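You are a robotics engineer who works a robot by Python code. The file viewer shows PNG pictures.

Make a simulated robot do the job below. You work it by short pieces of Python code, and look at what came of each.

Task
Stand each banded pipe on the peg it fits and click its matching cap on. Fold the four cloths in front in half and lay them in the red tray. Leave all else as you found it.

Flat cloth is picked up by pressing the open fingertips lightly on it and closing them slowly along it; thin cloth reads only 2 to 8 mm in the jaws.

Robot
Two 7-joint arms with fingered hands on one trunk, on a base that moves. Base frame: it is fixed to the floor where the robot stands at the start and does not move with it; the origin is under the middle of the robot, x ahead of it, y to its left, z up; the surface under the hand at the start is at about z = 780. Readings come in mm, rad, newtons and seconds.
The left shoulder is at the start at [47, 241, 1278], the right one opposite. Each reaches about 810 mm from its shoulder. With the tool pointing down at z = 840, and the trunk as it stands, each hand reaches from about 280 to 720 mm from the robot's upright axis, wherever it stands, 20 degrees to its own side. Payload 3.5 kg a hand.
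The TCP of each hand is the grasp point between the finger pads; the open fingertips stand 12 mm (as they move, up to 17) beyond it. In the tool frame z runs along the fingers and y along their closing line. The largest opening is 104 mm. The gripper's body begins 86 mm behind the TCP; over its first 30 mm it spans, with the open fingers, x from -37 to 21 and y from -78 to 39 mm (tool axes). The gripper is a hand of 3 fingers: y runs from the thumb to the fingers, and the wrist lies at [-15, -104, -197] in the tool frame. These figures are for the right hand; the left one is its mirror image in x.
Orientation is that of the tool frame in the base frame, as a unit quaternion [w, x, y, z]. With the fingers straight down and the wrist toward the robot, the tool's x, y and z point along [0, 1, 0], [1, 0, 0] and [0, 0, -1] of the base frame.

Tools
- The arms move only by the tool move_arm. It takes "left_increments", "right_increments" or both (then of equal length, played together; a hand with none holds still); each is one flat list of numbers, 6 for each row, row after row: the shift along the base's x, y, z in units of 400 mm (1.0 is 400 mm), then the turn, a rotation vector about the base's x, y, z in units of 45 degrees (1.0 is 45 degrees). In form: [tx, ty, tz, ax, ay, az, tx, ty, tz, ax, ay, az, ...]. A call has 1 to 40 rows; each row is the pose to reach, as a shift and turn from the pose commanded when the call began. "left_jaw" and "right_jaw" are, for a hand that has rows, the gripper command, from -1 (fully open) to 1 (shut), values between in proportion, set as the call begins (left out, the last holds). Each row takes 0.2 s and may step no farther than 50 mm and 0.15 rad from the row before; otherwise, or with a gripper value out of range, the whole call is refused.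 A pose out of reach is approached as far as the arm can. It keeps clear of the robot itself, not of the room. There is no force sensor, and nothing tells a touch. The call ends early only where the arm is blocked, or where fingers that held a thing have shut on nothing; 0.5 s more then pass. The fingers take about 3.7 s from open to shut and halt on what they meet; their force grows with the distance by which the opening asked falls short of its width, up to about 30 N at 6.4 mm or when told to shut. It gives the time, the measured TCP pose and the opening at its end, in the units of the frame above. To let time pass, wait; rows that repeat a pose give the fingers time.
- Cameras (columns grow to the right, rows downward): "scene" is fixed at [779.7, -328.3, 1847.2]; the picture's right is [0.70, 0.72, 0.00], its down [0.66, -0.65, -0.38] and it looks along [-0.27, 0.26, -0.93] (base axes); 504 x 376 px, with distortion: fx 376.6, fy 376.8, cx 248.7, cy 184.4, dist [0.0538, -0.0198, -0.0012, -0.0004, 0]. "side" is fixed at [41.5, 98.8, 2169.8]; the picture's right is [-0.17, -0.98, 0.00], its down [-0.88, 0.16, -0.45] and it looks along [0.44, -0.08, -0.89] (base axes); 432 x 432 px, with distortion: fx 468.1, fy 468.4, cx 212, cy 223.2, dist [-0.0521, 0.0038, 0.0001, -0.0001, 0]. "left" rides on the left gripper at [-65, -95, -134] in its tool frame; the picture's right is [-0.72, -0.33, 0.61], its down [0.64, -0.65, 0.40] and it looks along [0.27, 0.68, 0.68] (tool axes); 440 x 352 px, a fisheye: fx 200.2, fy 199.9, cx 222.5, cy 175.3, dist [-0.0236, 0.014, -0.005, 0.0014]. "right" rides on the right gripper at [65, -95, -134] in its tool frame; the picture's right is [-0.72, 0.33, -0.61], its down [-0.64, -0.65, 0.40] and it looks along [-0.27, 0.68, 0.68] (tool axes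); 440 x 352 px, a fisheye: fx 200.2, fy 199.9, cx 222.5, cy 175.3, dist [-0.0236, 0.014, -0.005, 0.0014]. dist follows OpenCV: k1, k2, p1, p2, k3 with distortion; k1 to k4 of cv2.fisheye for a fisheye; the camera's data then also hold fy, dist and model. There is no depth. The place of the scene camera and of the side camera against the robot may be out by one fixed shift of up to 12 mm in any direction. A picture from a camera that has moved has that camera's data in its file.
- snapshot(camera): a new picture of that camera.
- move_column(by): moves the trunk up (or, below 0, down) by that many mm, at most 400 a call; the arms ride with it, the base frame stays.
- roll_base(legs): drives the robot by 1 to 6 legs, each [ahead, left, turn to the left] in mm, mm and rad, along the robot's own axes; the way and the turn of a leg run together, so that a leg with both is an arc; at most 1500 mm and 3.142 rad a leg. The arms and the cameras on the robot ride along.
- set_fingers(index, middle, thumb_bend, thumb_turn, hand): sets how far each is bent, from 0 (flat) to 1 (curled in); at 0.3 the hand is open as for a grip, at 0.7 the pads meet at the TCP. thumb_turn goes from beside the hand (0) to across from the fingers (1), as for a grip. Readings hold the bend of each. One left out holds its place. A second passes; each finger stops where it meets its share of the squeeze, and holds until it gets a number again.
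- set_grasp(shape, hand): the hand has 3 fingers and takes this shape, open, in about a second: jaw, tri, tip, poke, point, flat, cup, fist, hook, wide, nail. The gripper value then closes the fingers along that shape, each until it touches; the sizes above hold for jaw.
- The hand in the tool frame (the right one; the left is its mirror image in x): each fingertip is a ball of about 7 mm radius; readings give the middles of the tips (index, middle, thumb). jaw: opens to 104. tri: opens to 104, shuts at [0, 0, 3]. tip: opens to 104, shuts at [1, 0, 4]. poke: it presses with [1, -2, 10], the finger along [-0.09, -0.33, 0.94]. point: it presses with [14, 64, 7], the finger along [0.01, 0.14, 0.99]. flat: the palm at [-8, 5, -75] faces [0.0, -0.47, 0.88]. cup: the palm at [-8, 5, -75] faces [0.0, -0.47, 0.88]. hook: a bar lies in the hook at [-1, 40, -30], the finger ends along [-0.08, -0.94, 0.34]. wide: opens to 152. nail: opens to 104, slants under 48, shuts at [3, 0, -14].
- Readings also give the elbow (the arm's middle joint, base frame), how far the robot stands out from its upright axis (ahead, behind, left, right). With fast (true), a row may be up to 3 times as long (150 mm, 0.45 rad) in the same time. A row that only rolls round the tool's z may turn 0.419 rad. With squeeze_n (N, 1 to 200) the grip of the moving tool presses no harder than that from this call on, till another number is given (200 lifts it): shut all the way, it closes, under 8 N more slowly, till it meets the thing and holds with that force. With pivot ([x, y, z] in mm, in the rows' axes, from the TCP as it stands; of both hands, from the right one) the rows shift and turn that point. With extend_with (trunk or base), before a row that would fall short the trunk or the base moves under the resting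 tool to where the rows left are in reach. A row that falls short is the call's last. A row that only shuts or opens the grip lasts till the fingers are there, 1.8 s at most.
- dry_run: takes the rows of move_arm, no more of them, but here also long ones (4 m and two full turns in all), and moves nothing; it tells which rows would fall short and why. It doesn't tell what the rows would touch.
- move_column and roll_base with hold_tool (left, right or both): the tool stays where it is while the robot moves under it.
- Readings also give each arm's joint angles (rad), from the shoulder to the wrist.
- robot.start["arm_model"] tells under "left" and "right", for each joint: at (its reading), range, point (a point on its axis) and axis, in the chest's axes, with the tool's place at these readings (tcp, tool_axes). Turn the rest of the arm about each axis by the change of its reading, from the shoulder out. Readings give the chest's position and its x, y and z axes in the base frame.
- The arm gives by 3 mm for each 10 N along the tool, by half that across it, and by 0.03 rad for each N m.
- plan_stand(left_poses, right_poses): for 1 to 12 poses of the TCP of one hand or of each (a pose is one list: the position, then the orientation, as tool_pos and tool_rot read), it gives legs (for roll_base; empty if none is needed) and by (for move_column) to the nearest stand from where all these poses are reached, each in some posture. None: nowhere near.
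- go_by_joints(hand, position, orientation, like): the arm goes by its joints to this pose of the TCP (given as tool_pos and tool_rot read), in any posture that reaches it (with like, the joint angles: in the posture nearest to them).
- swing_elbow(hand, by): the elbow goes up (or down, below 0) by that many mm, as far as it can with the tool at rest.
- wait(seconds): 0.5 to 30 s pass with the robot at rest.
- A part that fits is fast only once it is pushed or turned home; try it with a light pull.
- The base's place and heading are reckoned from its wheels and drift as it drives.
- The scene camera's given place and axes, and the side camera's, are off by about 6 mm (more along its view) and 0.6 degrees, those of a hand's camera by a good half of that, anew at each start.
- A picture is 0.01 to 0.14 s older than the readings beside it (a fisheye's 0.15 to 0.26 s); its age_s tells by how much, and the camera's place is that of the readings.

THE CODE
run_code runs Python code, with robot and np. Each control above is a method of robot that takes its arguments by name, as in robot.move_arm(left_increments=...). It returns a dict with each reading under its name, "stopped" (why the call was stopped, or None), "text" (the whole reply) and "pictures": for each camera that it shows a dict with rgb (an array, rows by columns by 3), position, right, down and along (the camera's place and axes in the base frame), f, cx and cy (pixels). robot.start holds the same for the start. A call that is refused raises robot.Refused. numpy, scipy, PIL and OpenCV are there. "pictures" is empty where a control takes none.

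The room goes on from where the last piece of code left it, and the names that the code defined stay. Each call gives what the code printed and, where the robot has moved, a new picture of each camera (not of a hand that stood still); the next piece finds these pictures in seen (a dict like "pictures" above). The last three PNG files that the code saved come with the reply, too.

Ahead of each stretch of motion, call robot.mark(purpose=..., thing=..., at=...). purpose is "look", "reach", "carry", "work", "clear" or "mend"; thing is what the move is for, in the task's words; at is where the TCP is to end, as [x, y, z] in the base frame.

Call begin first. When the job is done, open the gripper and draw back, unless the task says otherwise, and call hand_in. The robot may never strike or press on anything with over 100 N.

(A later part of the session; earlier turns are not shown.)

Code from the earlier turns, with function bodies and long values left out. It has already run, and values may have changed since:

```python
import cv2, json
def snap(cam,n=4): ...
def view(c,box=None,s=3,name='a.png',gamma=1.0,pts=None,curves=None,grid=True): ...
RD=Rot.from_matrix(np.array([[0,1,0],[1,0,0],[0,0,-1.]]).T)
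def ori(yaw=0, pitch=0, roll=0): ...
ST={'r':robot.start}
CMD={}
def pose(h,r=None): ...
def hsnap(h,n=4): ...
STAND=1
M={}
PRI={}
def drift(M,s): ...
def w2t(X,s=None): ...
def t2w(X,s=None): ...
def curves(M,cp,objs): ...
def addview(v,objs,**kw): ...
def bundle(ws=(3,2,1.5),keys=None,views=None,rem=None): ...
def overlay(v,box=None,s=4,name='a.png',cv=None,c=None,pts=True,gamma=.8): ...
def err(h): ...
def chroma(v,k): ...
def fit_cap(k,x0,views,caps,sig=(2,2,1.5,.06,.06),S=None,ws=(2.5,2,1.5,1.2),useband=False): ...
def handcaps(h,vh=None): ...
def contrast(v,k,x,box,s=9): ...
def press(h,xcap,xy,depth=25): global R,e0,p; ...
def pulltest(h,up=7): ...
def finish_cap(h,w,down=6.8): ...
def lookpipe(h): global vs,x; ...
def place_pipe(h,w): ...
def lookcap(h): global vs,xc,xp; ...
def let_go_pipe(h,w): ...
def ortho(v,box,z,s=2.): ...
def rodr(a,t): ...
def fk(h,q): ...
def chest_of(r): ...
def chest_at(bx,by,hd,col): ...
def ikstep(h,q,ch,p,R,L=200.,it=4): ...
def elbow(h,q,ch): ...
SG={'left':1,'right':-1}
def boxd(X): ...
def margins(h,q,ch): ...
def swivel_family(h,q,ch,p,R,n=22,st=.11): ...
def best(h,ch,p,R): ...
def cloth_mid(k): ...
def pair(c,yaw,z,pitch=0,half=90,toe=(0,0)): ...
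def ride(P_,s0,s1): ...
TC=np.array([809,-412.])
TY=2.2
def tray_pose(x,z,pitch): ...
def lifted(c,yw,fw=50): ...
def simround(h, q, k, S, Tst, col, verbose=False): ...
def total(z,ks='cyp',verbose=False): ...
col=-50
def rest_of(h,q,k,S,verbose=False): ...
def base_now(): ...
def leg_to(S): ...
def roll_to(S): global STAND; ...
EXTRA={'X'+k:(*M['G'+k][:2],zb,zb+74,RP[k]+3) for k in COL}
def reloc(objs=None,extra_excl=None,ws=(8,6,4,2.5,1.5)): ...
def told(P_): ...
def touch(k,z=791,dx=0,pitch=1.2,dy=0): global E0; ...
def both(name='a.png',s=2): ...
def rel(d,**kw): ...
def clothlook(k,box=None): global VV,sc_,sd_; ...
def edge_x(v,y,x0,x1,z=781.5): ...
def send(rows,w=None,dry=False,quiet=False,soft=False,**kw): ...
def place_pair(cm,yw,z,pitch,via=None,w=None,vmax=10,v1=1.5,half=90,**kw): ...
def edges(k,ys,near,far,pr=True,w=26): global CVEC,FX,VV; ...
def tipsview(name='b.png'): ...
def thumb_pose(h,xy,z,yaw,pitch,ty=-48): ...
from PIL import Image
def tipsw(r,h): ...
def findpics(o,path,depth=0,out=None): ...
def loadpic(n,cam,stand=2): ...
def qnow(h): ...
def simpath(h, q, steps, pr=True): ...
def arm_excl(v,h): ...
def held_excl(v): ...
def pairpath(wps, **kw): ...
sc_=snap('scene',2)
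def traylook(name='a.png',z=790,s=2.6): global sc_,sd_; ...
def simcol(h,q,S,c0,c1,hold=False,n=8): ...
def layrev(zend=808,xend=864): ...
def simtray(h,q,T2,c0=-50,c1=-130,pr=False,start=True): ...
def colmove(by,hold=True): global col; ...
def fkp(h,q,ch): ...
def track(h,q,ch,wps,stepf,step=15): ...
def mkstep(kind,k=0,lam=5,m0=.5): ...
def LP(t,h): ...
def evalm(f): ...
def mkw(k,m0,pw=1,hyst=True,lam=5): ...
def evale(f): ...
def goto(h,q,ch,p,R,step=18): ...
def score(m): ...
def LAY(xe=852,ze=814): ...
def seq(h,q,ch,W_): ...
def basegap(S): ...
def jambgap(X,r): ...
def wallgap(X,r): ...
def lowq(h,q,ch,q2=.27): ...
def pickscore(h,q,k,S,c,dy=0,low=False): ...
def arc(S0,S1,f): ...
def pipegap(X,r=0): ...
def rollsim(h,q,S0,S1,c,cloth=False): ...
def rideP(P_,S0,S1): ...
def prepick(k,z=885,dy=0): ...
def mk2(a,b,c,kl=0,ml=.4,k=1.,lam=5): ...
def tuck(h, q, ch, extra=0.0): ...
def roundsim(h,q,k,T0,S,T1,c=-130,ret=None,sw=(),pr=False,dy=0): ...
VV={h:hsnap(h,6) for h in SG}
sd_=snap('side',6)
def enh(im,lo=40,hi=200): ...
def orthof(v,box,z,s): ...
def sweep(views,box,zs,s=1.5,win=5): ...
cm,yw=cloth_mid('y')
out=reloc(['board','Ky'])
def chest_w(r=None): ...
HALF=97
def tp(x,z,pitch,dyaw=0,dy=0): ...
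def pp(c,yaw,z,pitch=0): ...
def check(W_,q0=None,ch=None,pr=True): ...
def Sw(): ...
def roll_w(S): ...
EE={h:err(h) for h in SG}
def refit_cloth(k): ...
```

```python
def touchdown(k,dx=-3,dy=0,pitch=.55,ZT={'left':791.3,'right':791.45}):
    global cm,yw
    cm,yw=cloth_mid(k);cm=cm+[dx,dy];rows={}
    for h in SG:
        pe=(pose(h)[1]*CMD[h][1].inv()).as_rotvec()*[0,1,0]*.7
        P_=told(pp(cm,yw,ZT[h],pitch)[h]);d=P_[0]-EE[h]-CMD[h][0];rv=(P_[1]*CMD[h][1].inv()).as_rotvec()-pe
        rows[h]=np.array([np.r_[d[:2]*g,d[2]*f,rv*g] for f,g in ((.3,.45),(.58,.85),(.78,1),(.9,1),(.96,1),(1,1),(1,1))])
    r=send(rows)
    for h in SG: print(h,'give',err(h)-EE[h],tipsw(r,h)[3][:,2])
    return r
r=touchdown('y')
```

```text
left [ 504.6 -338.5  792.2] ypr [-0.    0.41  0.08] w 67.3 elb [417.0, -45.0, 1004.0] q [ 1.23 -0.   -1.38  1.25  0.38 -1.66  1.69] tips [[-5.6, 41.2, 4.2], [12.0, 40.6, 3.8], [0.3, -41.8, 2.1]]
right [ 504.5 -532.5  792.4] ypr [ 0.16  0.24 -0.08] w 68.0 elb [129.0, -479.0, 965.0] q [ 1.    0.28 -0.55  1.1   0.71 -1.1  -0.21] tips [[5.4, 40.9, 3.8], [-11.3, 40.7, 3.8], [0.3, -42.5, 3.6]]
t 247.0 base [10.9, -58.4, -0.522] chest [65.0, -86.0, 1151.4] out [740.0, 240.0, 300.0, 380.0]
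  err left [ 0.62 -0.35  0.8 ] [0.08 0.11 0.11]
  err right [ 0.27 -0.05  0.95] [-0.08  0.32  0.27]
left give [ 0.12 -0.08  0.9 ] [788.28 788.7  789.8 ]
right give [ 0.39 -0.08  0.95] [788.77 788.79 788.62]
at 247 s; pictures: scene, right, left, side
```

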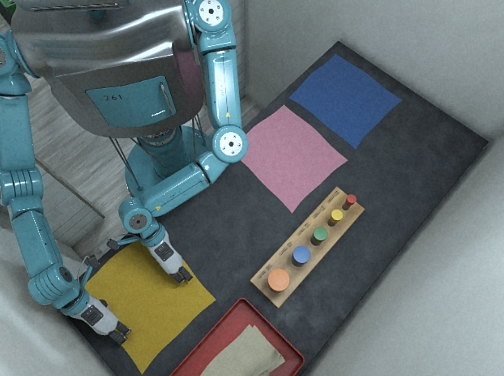

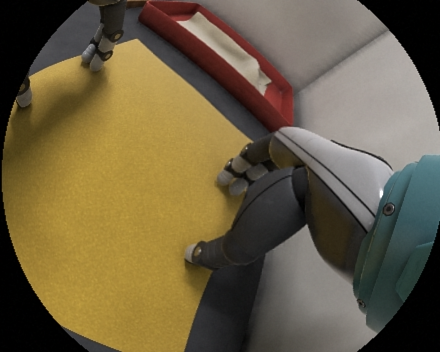

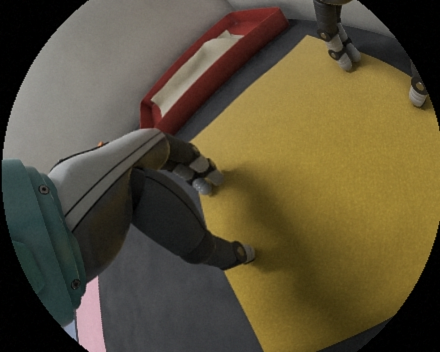

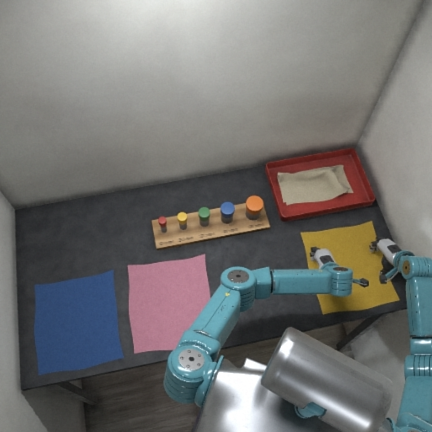

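```python
def pitchof(h): return -(pose(h)[1]*RD.inv()).as_euler('ZYX',degrees=True)[1]
def level(target=.6):
    rows={h:np.array([[0,0,0,0,-np.radians(target-pitchof(h)),0]]) for h in SG}
    if max(abs(target-pitchof(h)) for h in SG)>.2: send(rows)
def pinch(thing):
    robot.mark(purpose='work',thing=thing,at=[float(x) for x in CMD['right'][0]])
    r=send({h:np.zeros((1,6)) for h in SG},{h:0 for h in SG},soft=True,squeeze_n=6);return r
level();r=pinch('yellow cloth')
V=both()
```

```text
left [ 504.6 -338.4  792.2] ypr [-0.    0.41  0.08] w 67.3 elb [417.0, -45.0, 1004.0] q [ 1.23 -0.   -1.38  1.25  0.38 -1.66  1.69] tips [[-5.6, 41.2, 4.2], [12.0, 40.6, 3.8], [0.3, -41.8, 2.1]]
right [ 504.9 -532.5  792.7] ypr [ 0.16  0.89 -0.08] w 68.4 elb [127.0, -479.0, 964.0] q [ 0.99  0.28 -0.55  1.11  0.71 -1.1  -0.21] tips [[5.4, 40.9, 3.8], [-11.3, 40.7, 3.8], [0.3, -42.5, 3.6]]
t 247.6 base [10.9, -58.4, -0.522] chest [65.0, -85.9, 1151.4] out [740.0, 240.0, 300.0, 380.0]
  err left [ 0.62 -0.25  0.8 ] [0.08 0.3  0.11]
  err right [ 0.67 -0.05  1.25] [-0.08  0.03  0.27]
left [ 505.  -338.9  794.3] ypr [ 0.    0.81 -0.32] w 0.0 elb [418.0, -44.0, 1004.0] q [ 1.23 -0.   -1.38  1.25  0.37 -1.66  1.7 ] tips [[-5.8, 7.5, 4.3], [12.0, 3.9, 4.3], [0.8, -8.4, 3.2]]
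right [ 505.1 -531.7  793.1] ypr [ 0.16  1.05 -0.08] w 2.5 elb [127.0, -479.0, 964.0] q [ 0.99  0.28 -0.55  1.11  0.71 -1.09 -0.21] tips [[4.6, -3.7, 2.0], [-11.6, 0.4, 2.7], [0.7, -18.7, 2.2]]
t 251.1 base [11.0, -58.4, -0.522] chest [64.8, -85.7, 1151.5] out [710.0, 240.0, 300.0, 380.0]
  err left [ 1.02 -0.75  2.9 ] [-0.32 -0.1   0.11]
  err right [0.87 0.75 1.65] [-0.08 -0.13  0.27]
at 251 s; pictures: scene, right, left, side, a.png
```

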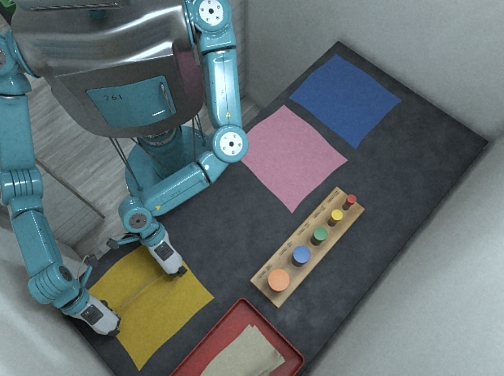

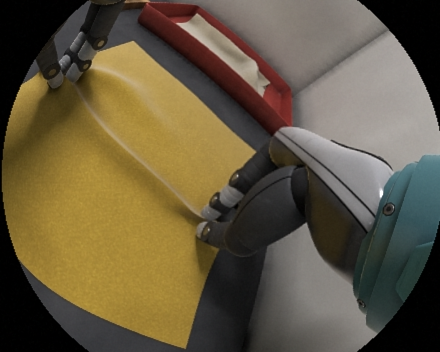

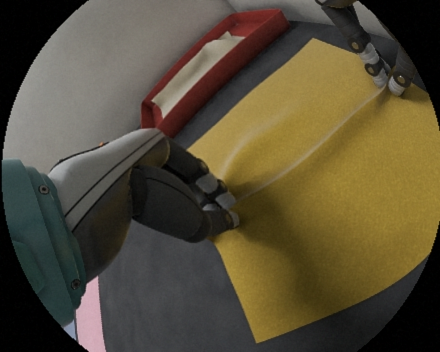

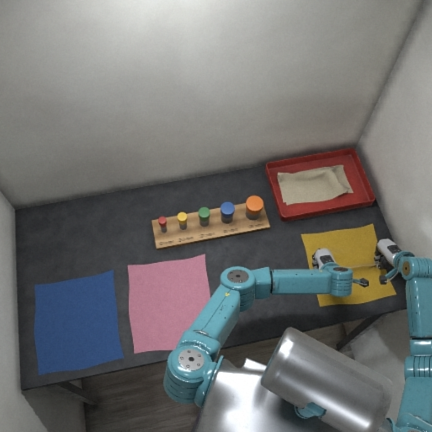

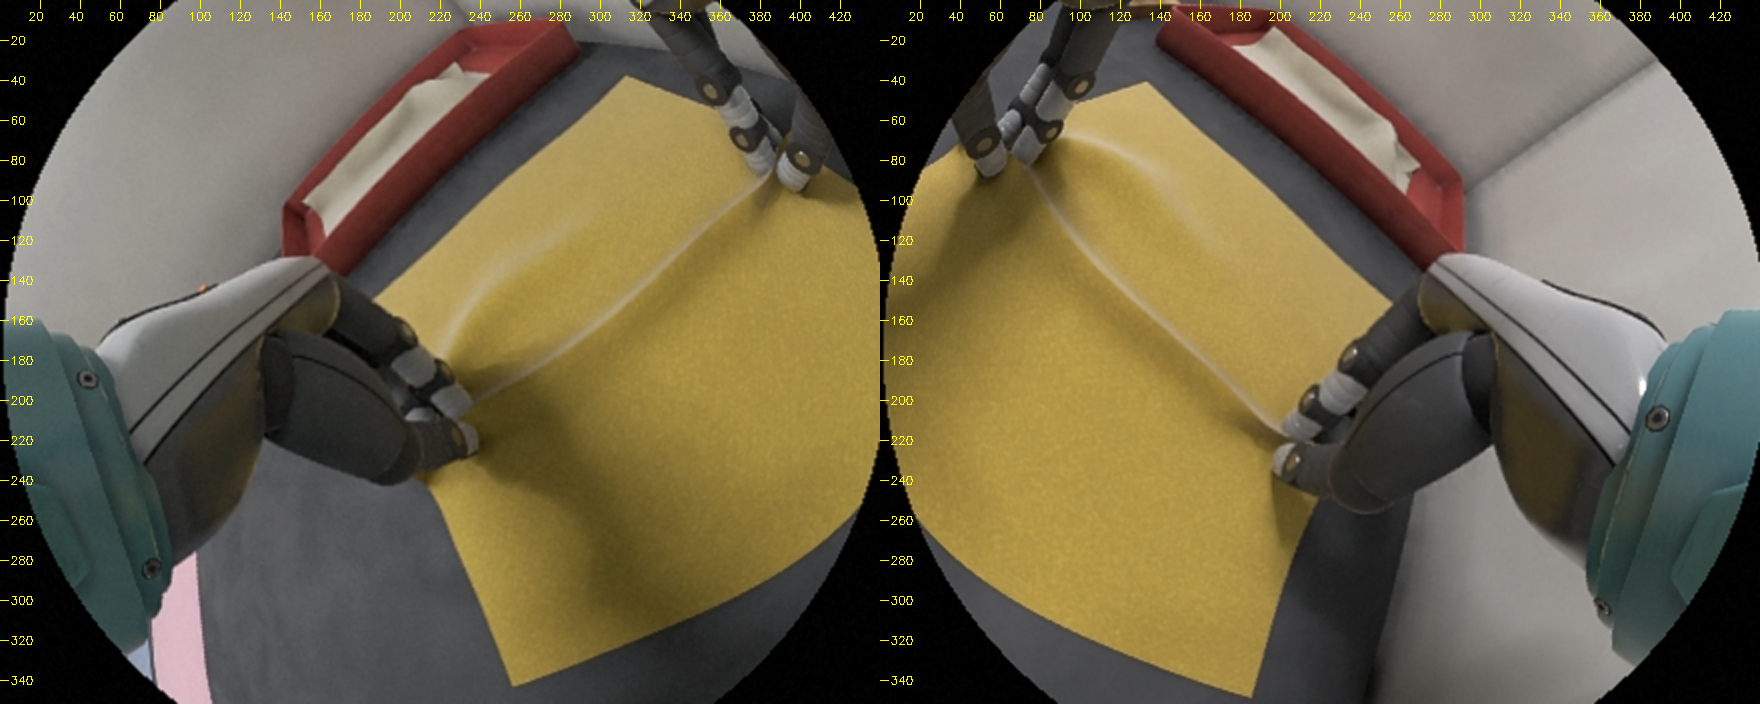

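```python
def pinchlook(k,cm):
    global VV,sc_,sd_
    VV={h:hsnap(h,3) for h in SG}
    Image.fromarray(np.hstack([view(VV['left'],(320,20,440,130),7,None,.9),view(VV['right'],(10,20,130,130),7,None,.9)])).save('a.png')
    sc_=snap('scene',3);sc_.update(cam='scene',stand=0);sd_=snap('side',3);sd_.update(cam='side',stand=0)
    box=(cm[0]-160,cm[0]+160,cm[1]-150,cm[1]+150);ims=[]
    for v in (sd_,VV['left'],VV['right']):
        im=ortho(v,box,781.5,2)
        for X in curves(M,np.zeros(3),['K'+k]).values(): cv2.polylines(im,[np.c_[(box[3]-X[:,1])*2,(box[1]-X[:,0])*2].round().astype(np.int32)],False,(0,255,255),1)
        for h in SG:
            for X in t2w(tipsw(ST['r'],h)[3]): cv2.circle(im,(int((box[3]-X[1])*2),int((box[1]-X[0])*2)),3,(255,0,0),-1)
        ims.append(im)
    Image.fromarray(np.hstack(ims)).save('b.png')
    for h in SG: print(h,t2w(tipsw(ST['r'],h)[3]).round(1).tolist())
pinchlook('y',cm)
```

```text
left [[509.0, -346.3, 790.1], [505.6, -328.4, 790.0], [493.2, -339.5, 791.0]]
right [[496.2, -528.5, 791.0], [500.3, -544.8, 790.4], [481.2, -532.3, 790.6]]
at 251 s; pictures: a.png, b.png
```

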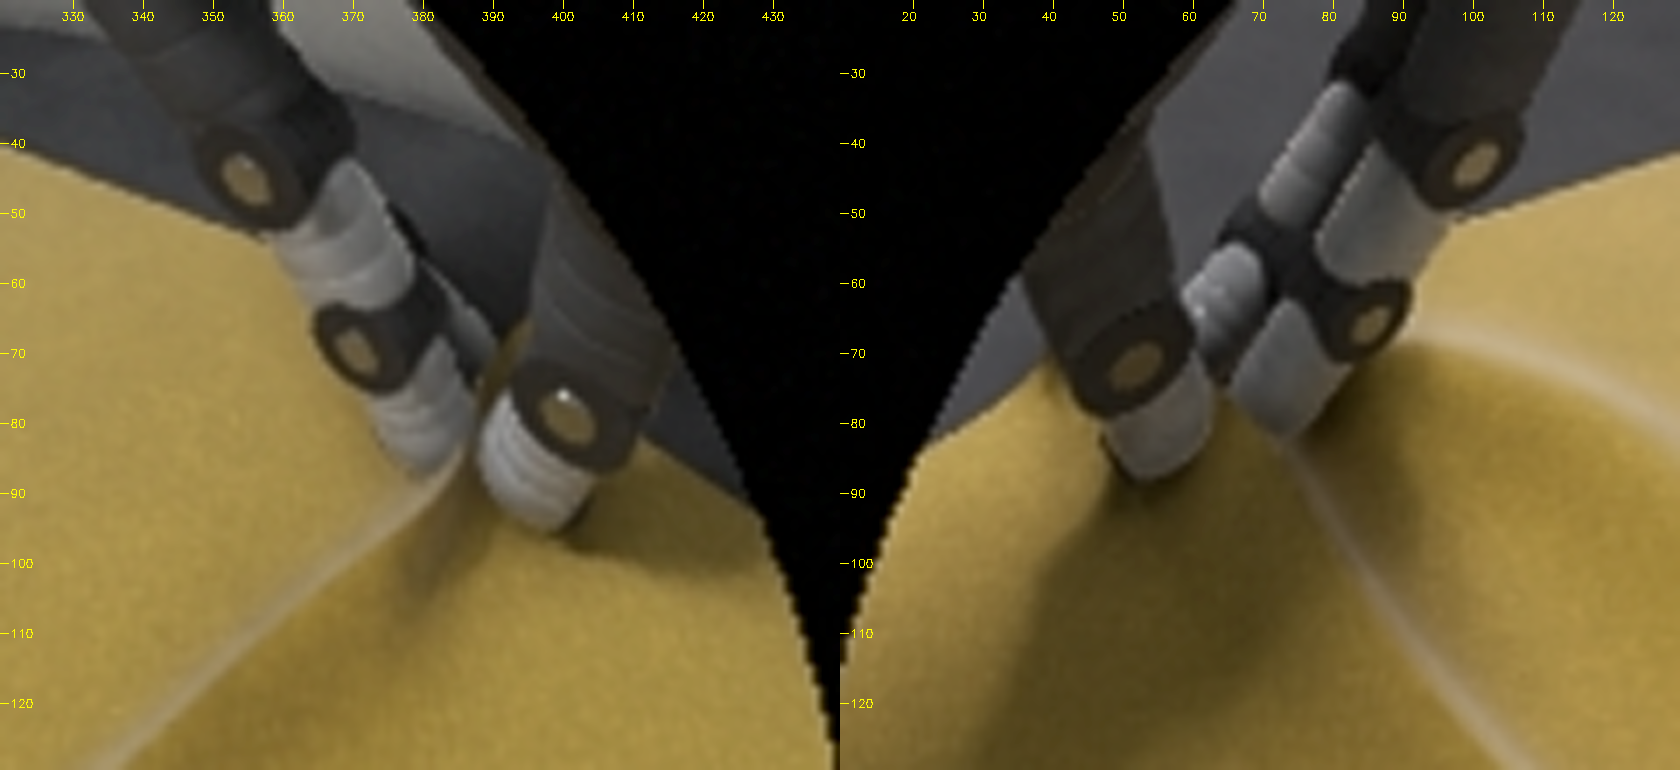

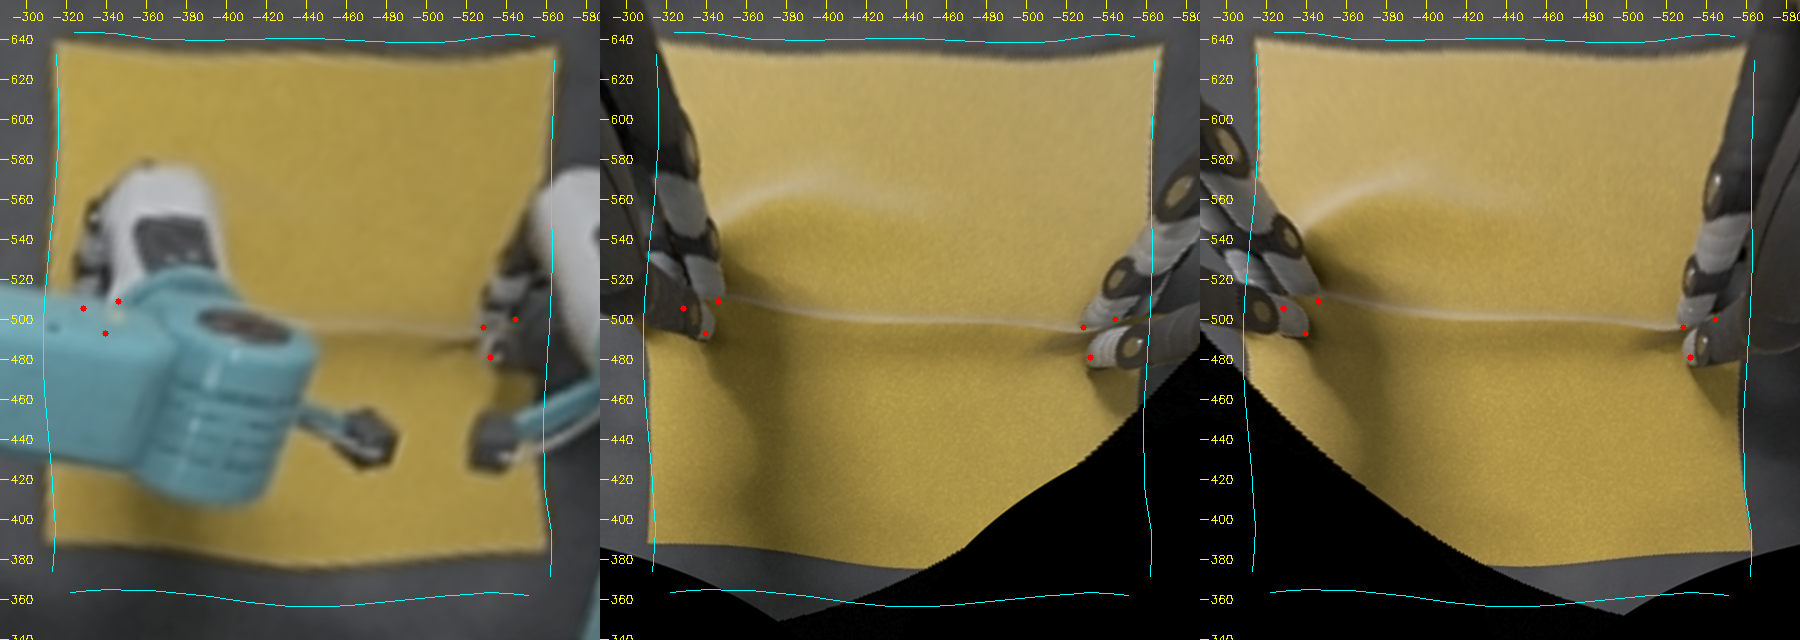

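```python
robot.mark(purpose='mend',thing='yellow cloth',at=[508.,-532.,792.])
XT={'left':510.5,'right':504.5}
rows={}
for h in SG:
    pw=t2w(CMD[h][0]+EE[h]);dx=XT[h]-pw[0];dp=np.radians(pitchof(h)-0.1)*.8
    rows[h]=np.array([[0,0,4,0,0,0],[0,0,6.5,0,0,0]]);
r=send(rows,soft=True,quiet=True)
rows={}
for h in SG:
    pw=t2w(CMD[h][0]+EE[h]);dx=XT[h]-pw[0];dp=np.radians(pitchof(h)-0.1)
    rows[h]=np.array([[dx*f,0,0,0,dp*f,0] for f in (.2,.4,.6,.8,1,1)])
r=send(rows,{'left':33,'right':31},soft=True)
pinchlook('y',cm)
```

```text
left [ 514.6 -338.4  798.3] ypr [ 0.    0.49 -0.16] w 33.8 elb [420.0, -44.0, 1007.0] q [ 1.24  0.   -1.37  1.24  0.38 -1.66  1.67] tips [[-5.6, 24.4, 3.7], [11.2, 24.2, 3.9], [-0.4, -23.6, 3.2]]
right [ 510.7 -532.2  798.2] ypr [ 0.08  0.24 -0.08] w 29.5 elb [136.0, -478.0, 970.0] q [ 1.02  0.26 -0.55  1.07  0.71 -1.11 -0.22] tips [[5.6, 23.4, 4.2], [-10.5, 23.9, 4.2], [0.4, -23.1, 3.2]]
t 253.4 base [10.9, -58.4, -0.522] chest [65.1, -86.0, 1151.4] out [730.0, 240.0, 300.0, 380.0]
  err left [ 1.14 -0.25  0.4 ] [-0.16 -0.25  0.11]
  err right [0.86 0.25 0.25] [-0.08 -0.11  0.19]
left [[535.5, -345.8, 794.8], [535.5, -329.0, 794.6], [487.6, -340.2, 794.9]]
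right [[528.9, -528.3, 794.1], [529.3, -544.4, 794.1], [482.4, -533.1, 794.9]]
at 253 s; pictures: scene, right, left, side, a.png, b.png
```

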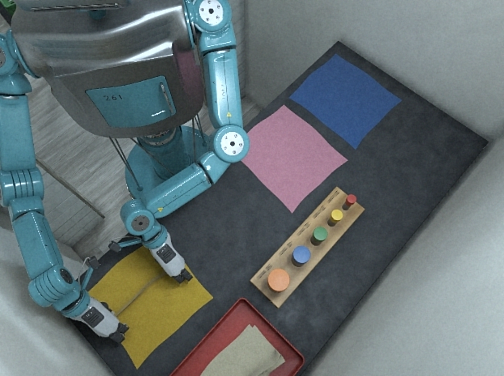

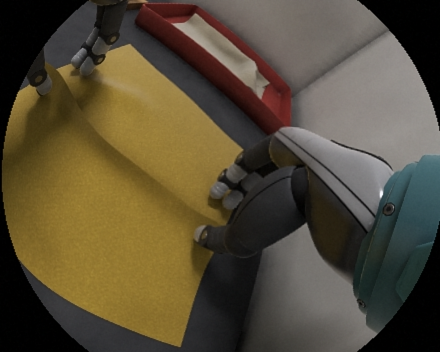

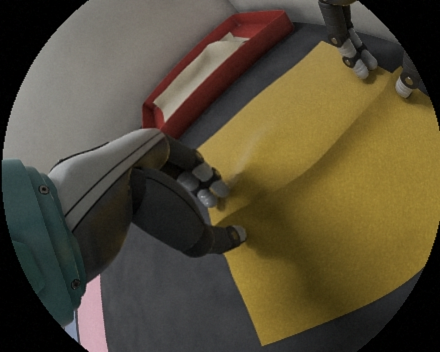

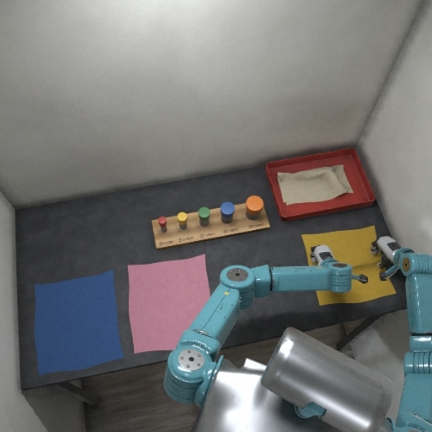

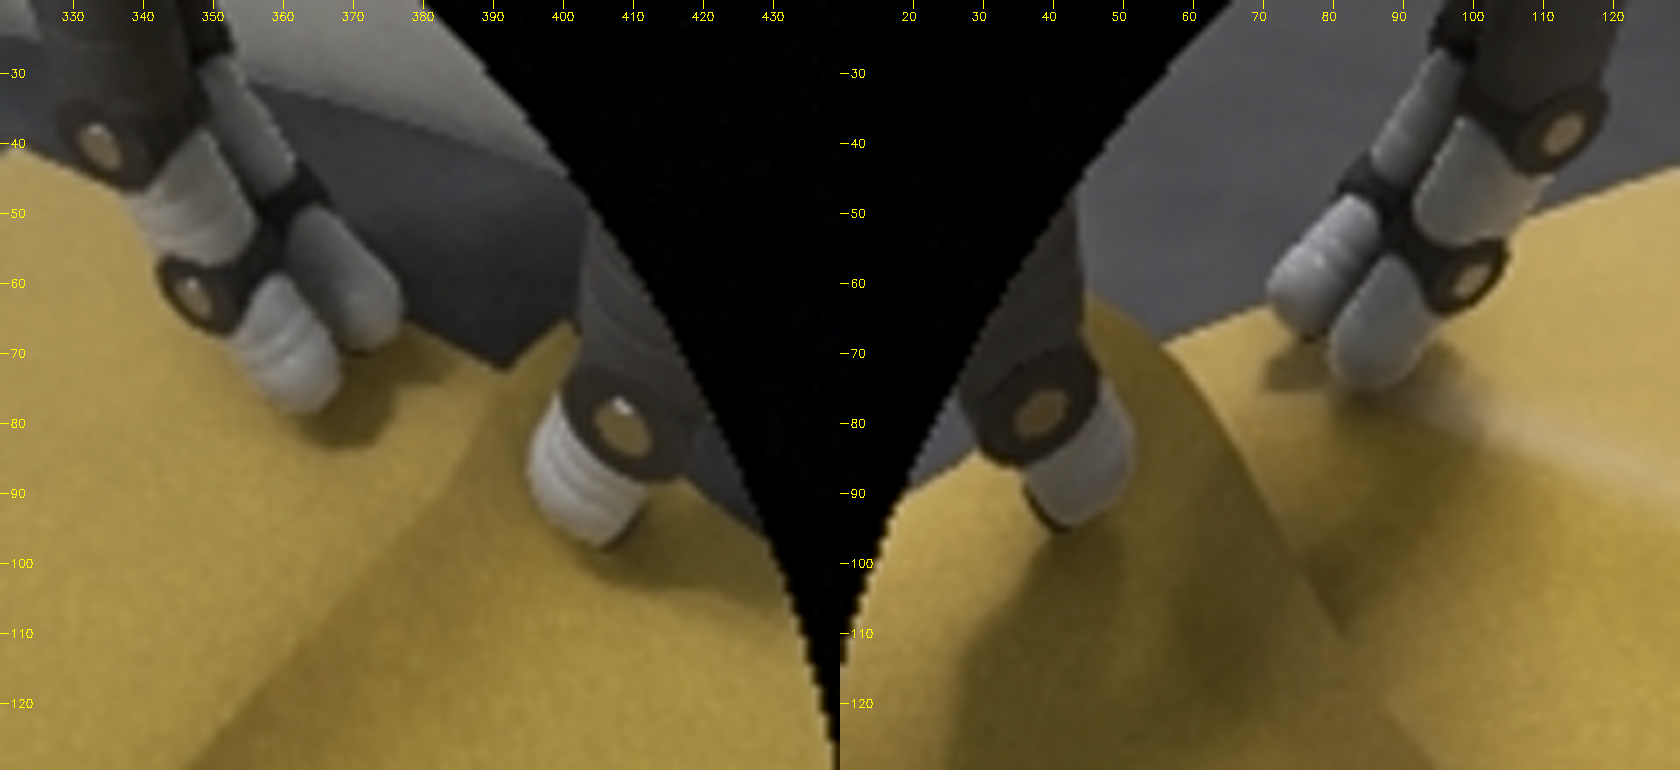

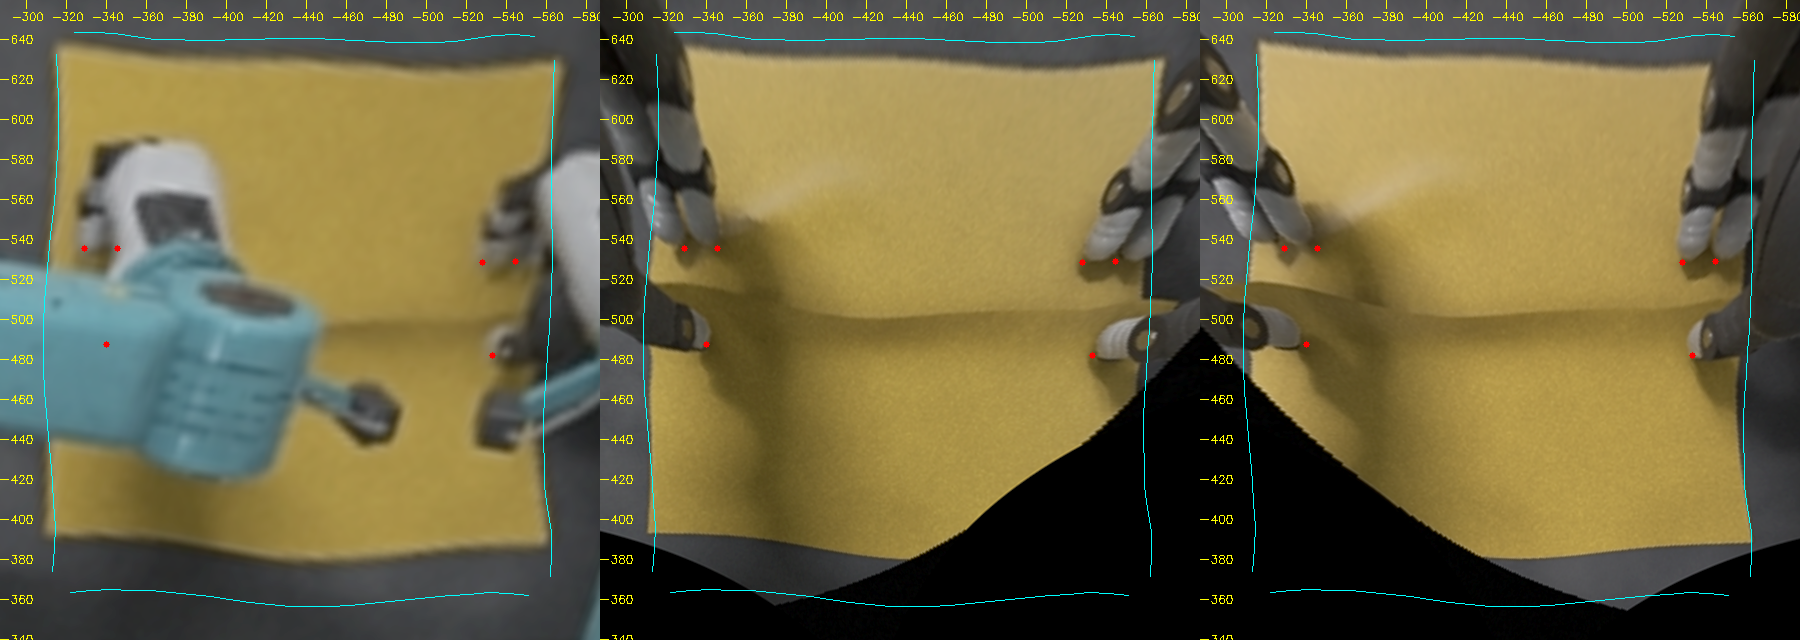

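```python
rows={}
for h in SG:
    dz=791.3-(CMD[h][0][2]+EE[h][2]);dp=np.radians(pitchof(h)-0.1)
    rows[h]=np.array([[0,0,dz*f,0,dp*g,0] for f,g in ((.45,.6),(.78,1),(.93,1),(1,1),(1,1))])
r=send(rows)
for h in SG: print(h,'give',err(h)-EE[h],tipsw(r,h)[3][:,2])
```

```text
left [ 513.7 -338.2  792.4] ypr [-0.16 -0.08 -0.08] w 34.2 elb [419.0, -43.0, 1005.0] q [ 1.23  0.   -1.37  1.23  0.38 -1.64  1.67] tips [[-5.6, 24.4, 3.7], [11.2, 24.2, 3.9], [-0.4, -23.6, 3.2]]
right [ 510.8 -532.6  792.5] ypr [ 0.08  0.24 -0.08] w 32.6 elb [136.0, -477.0, 969.0] q [ 1.02  0.26 -0.55  1.05  0.71 -1.09 -0.23] tips [[5.6, 23.2, 2.5], [-10.5, 23.9, 4.2], [0.4, -23.1, 3.2]]
t 255.3 base [11.0, -58.4, -0.522] chest [64.8, -85.8, 1151.5] out [730.0, 240.0, 300.0, 380.0]
  err left [ 0.24 -0.05  1.  ] [-0.08 -0.07 -0.05]
  err right [ 0.96 -0.15  1.2 ] [-0.08 -0.25  0.19]
left give [-0.26  0.22  1.1 ] [788.67 788.45 789.23]
right give [ 1.07 -0.18  1.2 ] [790.09 788.42 789.2 ]
at 255 s; pictures: scene, right, left, side
```

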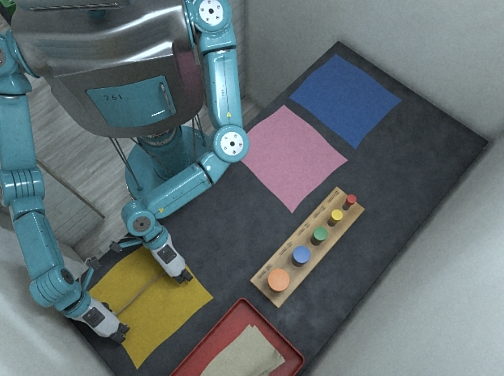

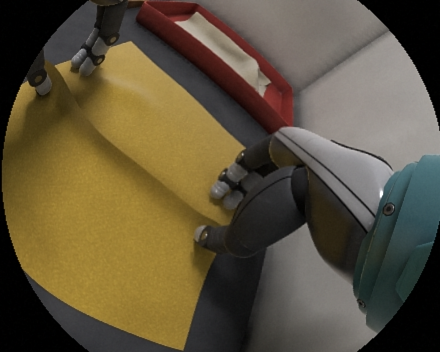

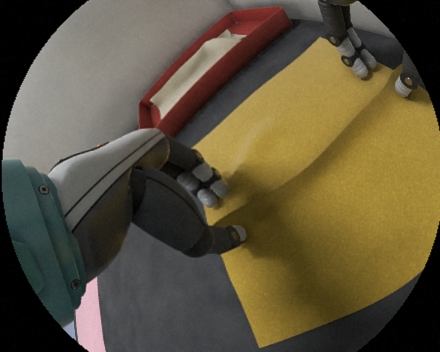

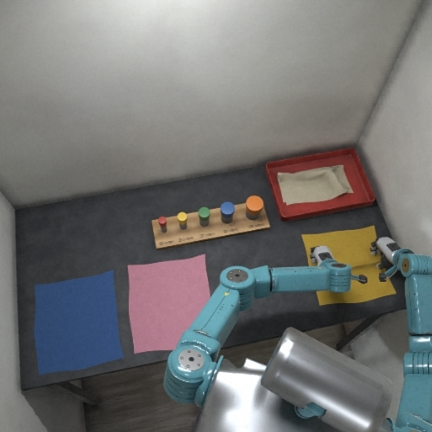

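```python
robot.mark(purpose='work',thing='yellow cloth',at=[float(x) for x in CMD['right'][0]-[13,0,0]])
rows={h:np.array([[-13*f,0,0,0,0,0] for f in (1/6,2/6,3/6,4/6,5/6,1,1,1,1)]) for h in SG}
r=send(rows,{h:0 for h in SG},soft=True,squeeze_n=6)
pinchlook('y',cm)
```

```text
left [ 501.  -338.1  792.9] ypr [ 0.08  0.08 -0.08] w 8.8 elb [416.0, -44.0, 1002.0] q [ 1.22 -0.   -1.37  1.26  0.37 -1.67  1.69] tips [[-6.8, 20.2, 5.2], [11.3, 19.5, 2.9], [0.0, -1.9, 3.3]]
right [ 496.6 -532.   792.9] ypr [ 0.08  0.24 -0.08] w 0.0 elb [121.0, -482.0, 961.0] q [ 0.97  0.3  -0.54  1.15  0.71 -1.12 -0.2 ] tips [[5.4, 11.5, 2.9], [-11.5, 7.6, 4.7], [1.3, -1.9, 2.8]]
t 257.6 base [10.9, -58.4, -0.522] chest [64.4, -85.5, 1151.5] out [710.0, 240.0, 300.0, 390.0]
  err left [0.54 0.05 1.5 ] [-0.08 -0.23  0.19]
  err right [-0.24  0.45  1.6 ] [-0.08 -0.25  0.19]
left [[517.7, -346.5, 787.7], [517.1, -328.4, 790.0], [495.6, -339.5, 789.6]]
right [[502.9, -528.1, 790.0], [498.9, -545.0, 788.2], [489.5, -532.1, 790.1]]
at 259 s; pictures: scene, right, left, side, a.png, b.png
```

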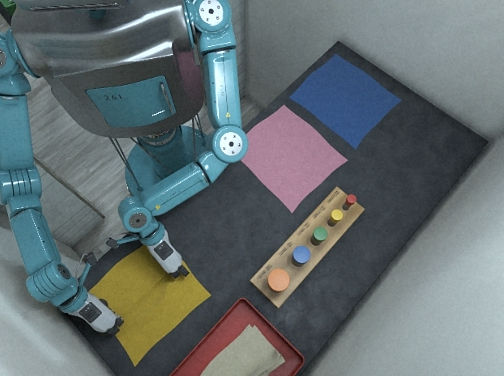

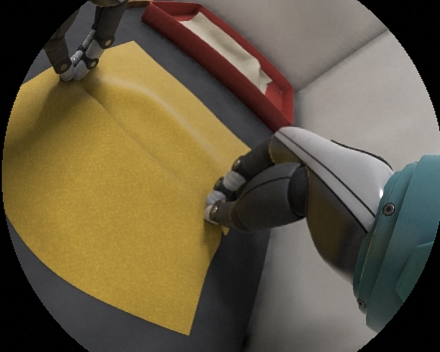

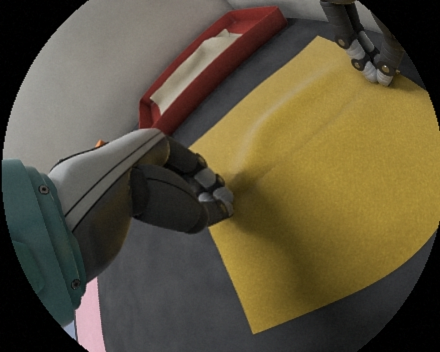

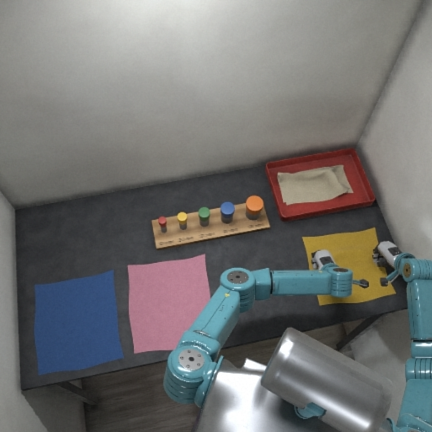

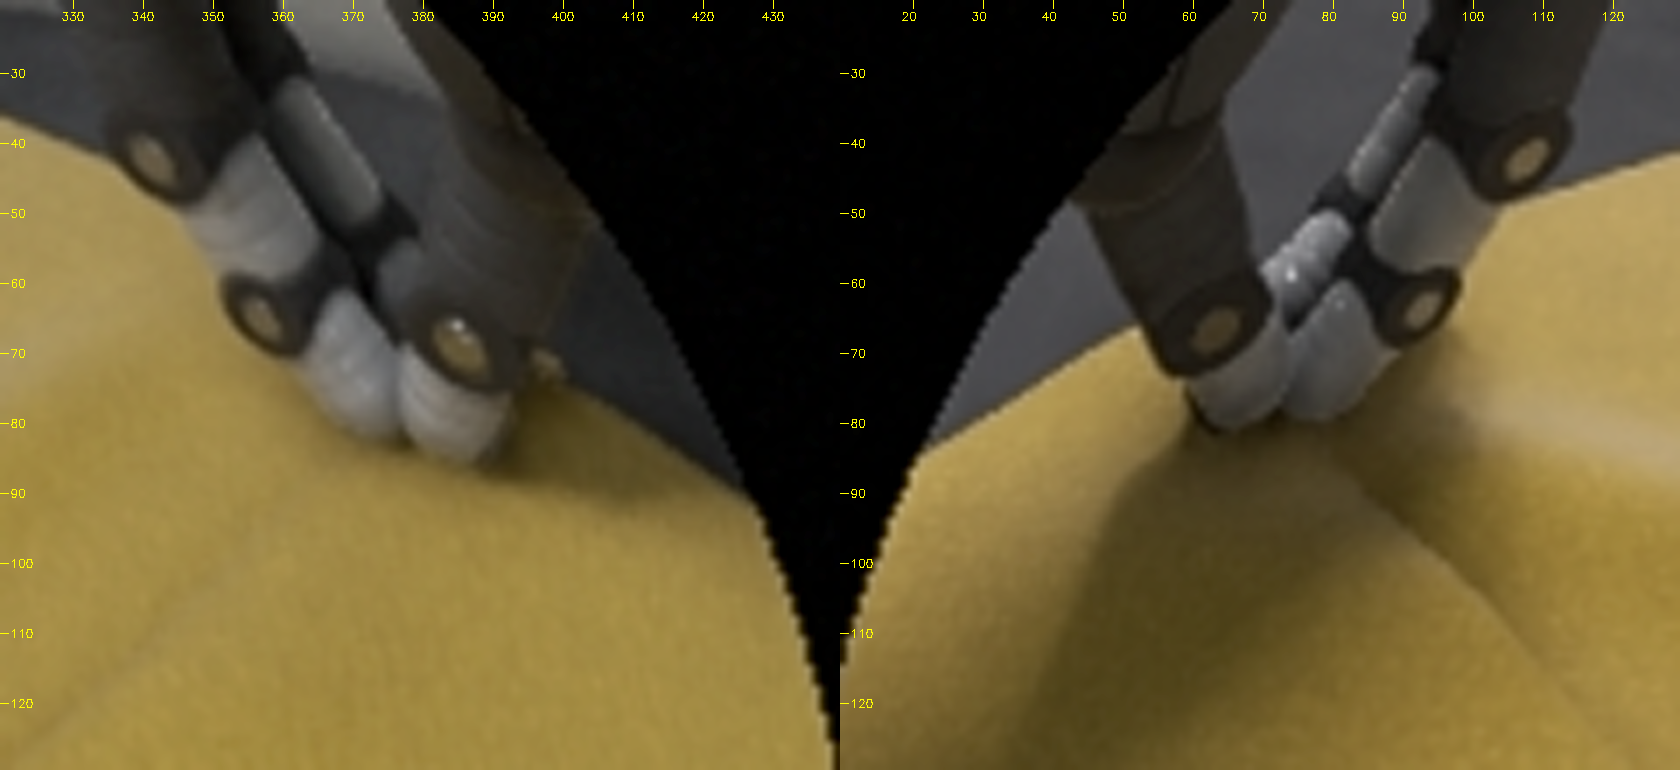

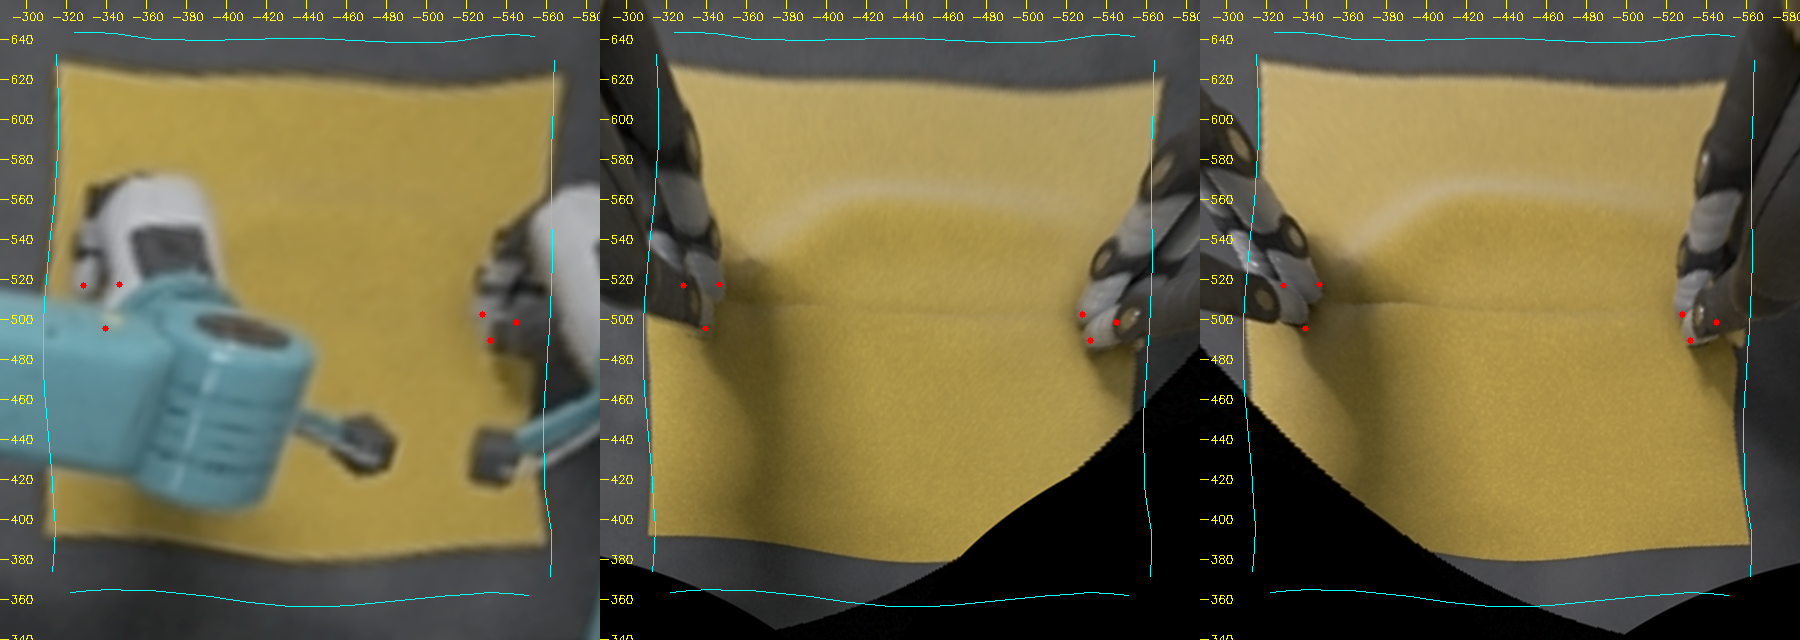

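```python
robot.mark(purpose='mend',thing='yellow cloth',at=[457.,-533.,795.])
YH={h:t2w(CMD[h][0])[1] for h in SG}
def thumbs(x,z,pitch,ty=-42): 
    R=ori(yw,pitch);return {h:(np.array([x[h] if isinstance(x,dict) else x,YH[h],z])-R.apply([0,ty,2.9]),R) for h in SG}
W1=[thumbs(468,799,6),thumbs(467,787.7,6)];W2=[thumbs(416,787.7,6)]
check(W1+W2)
r=send({h:np.array([[0,0,2.5,0,0,0]]*4) for h in SG},{h:68 for h in SG},soft=True,quiet=True)
r=pairpath(W1[:1],vmax=5,v0=4,v1=3,blend=3,still=True)
pinchlook('y',cm)
```

```text
chk left 26 {'wall': 244.53, 'body': 128.36, 'joint': 0.22, 'q2': -0.04, 'q4': 1.36, 'ez': 156.13} q [ 1.23 -0.04 -1.5   1.36  0.33 -1.79  1.84]
  chk right 13 {'wall': 18.03, 'body': 173.64, 'joint': 0.69, 'q2': 0.29, 'q4': 1.16, 'ez': 114.32} q [ 0.8   0.41 -0.48  1.41  0.73 -1.08 -0.16]
left [ 513.  -338.4  806.4] ypr [0.   6.16 0.  ] w 70.0 elb [420.0, -46.0, 1010.0] q [ 1.26 -0.   -1.43  1.28  0.32 -1.7   1.73] tips [[-6.0, 40.9, 3.6], [10.5, 41.3, 4.0], [0.0, -41.5, 2.9]]
right [ 515.2 -532.6  806.1] ypr [ 0.    6.08 -0.08] w 67.3 elb [121.0, -480.0, 958.9] q [ 0.96  0.29 -0.52  1.16  0.72 -1.04 -0.22] tips [[5.5, 40.7, 4.6], [-11.1, 41.4, 4.2], [0.0, -42.9, 3.2]]
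t 262.3 base [10.9, -58.4, -0.522] chest [65.0, -86.0, 1151.5] out [740.0, 240.0, 300.0, 380.0]
  err left [0.08 0.09 0.13] [-0.   -0.16  0.11]
  err right [ 0.5   0.14 -0.17] [-0.08 -0.08  0.1 ]
left [[550.5, -346.3, 807.2], [551.1, -329.8, 806.9], [468.6, -339.6, 799.1]]
right [[551.0, -529.0, 805.8], [551.5, -545.6, 806.3], [467.6, -533.8, 798.4]]
at 262 s; pictures: scene, right, left, side, a.png, b.png
```

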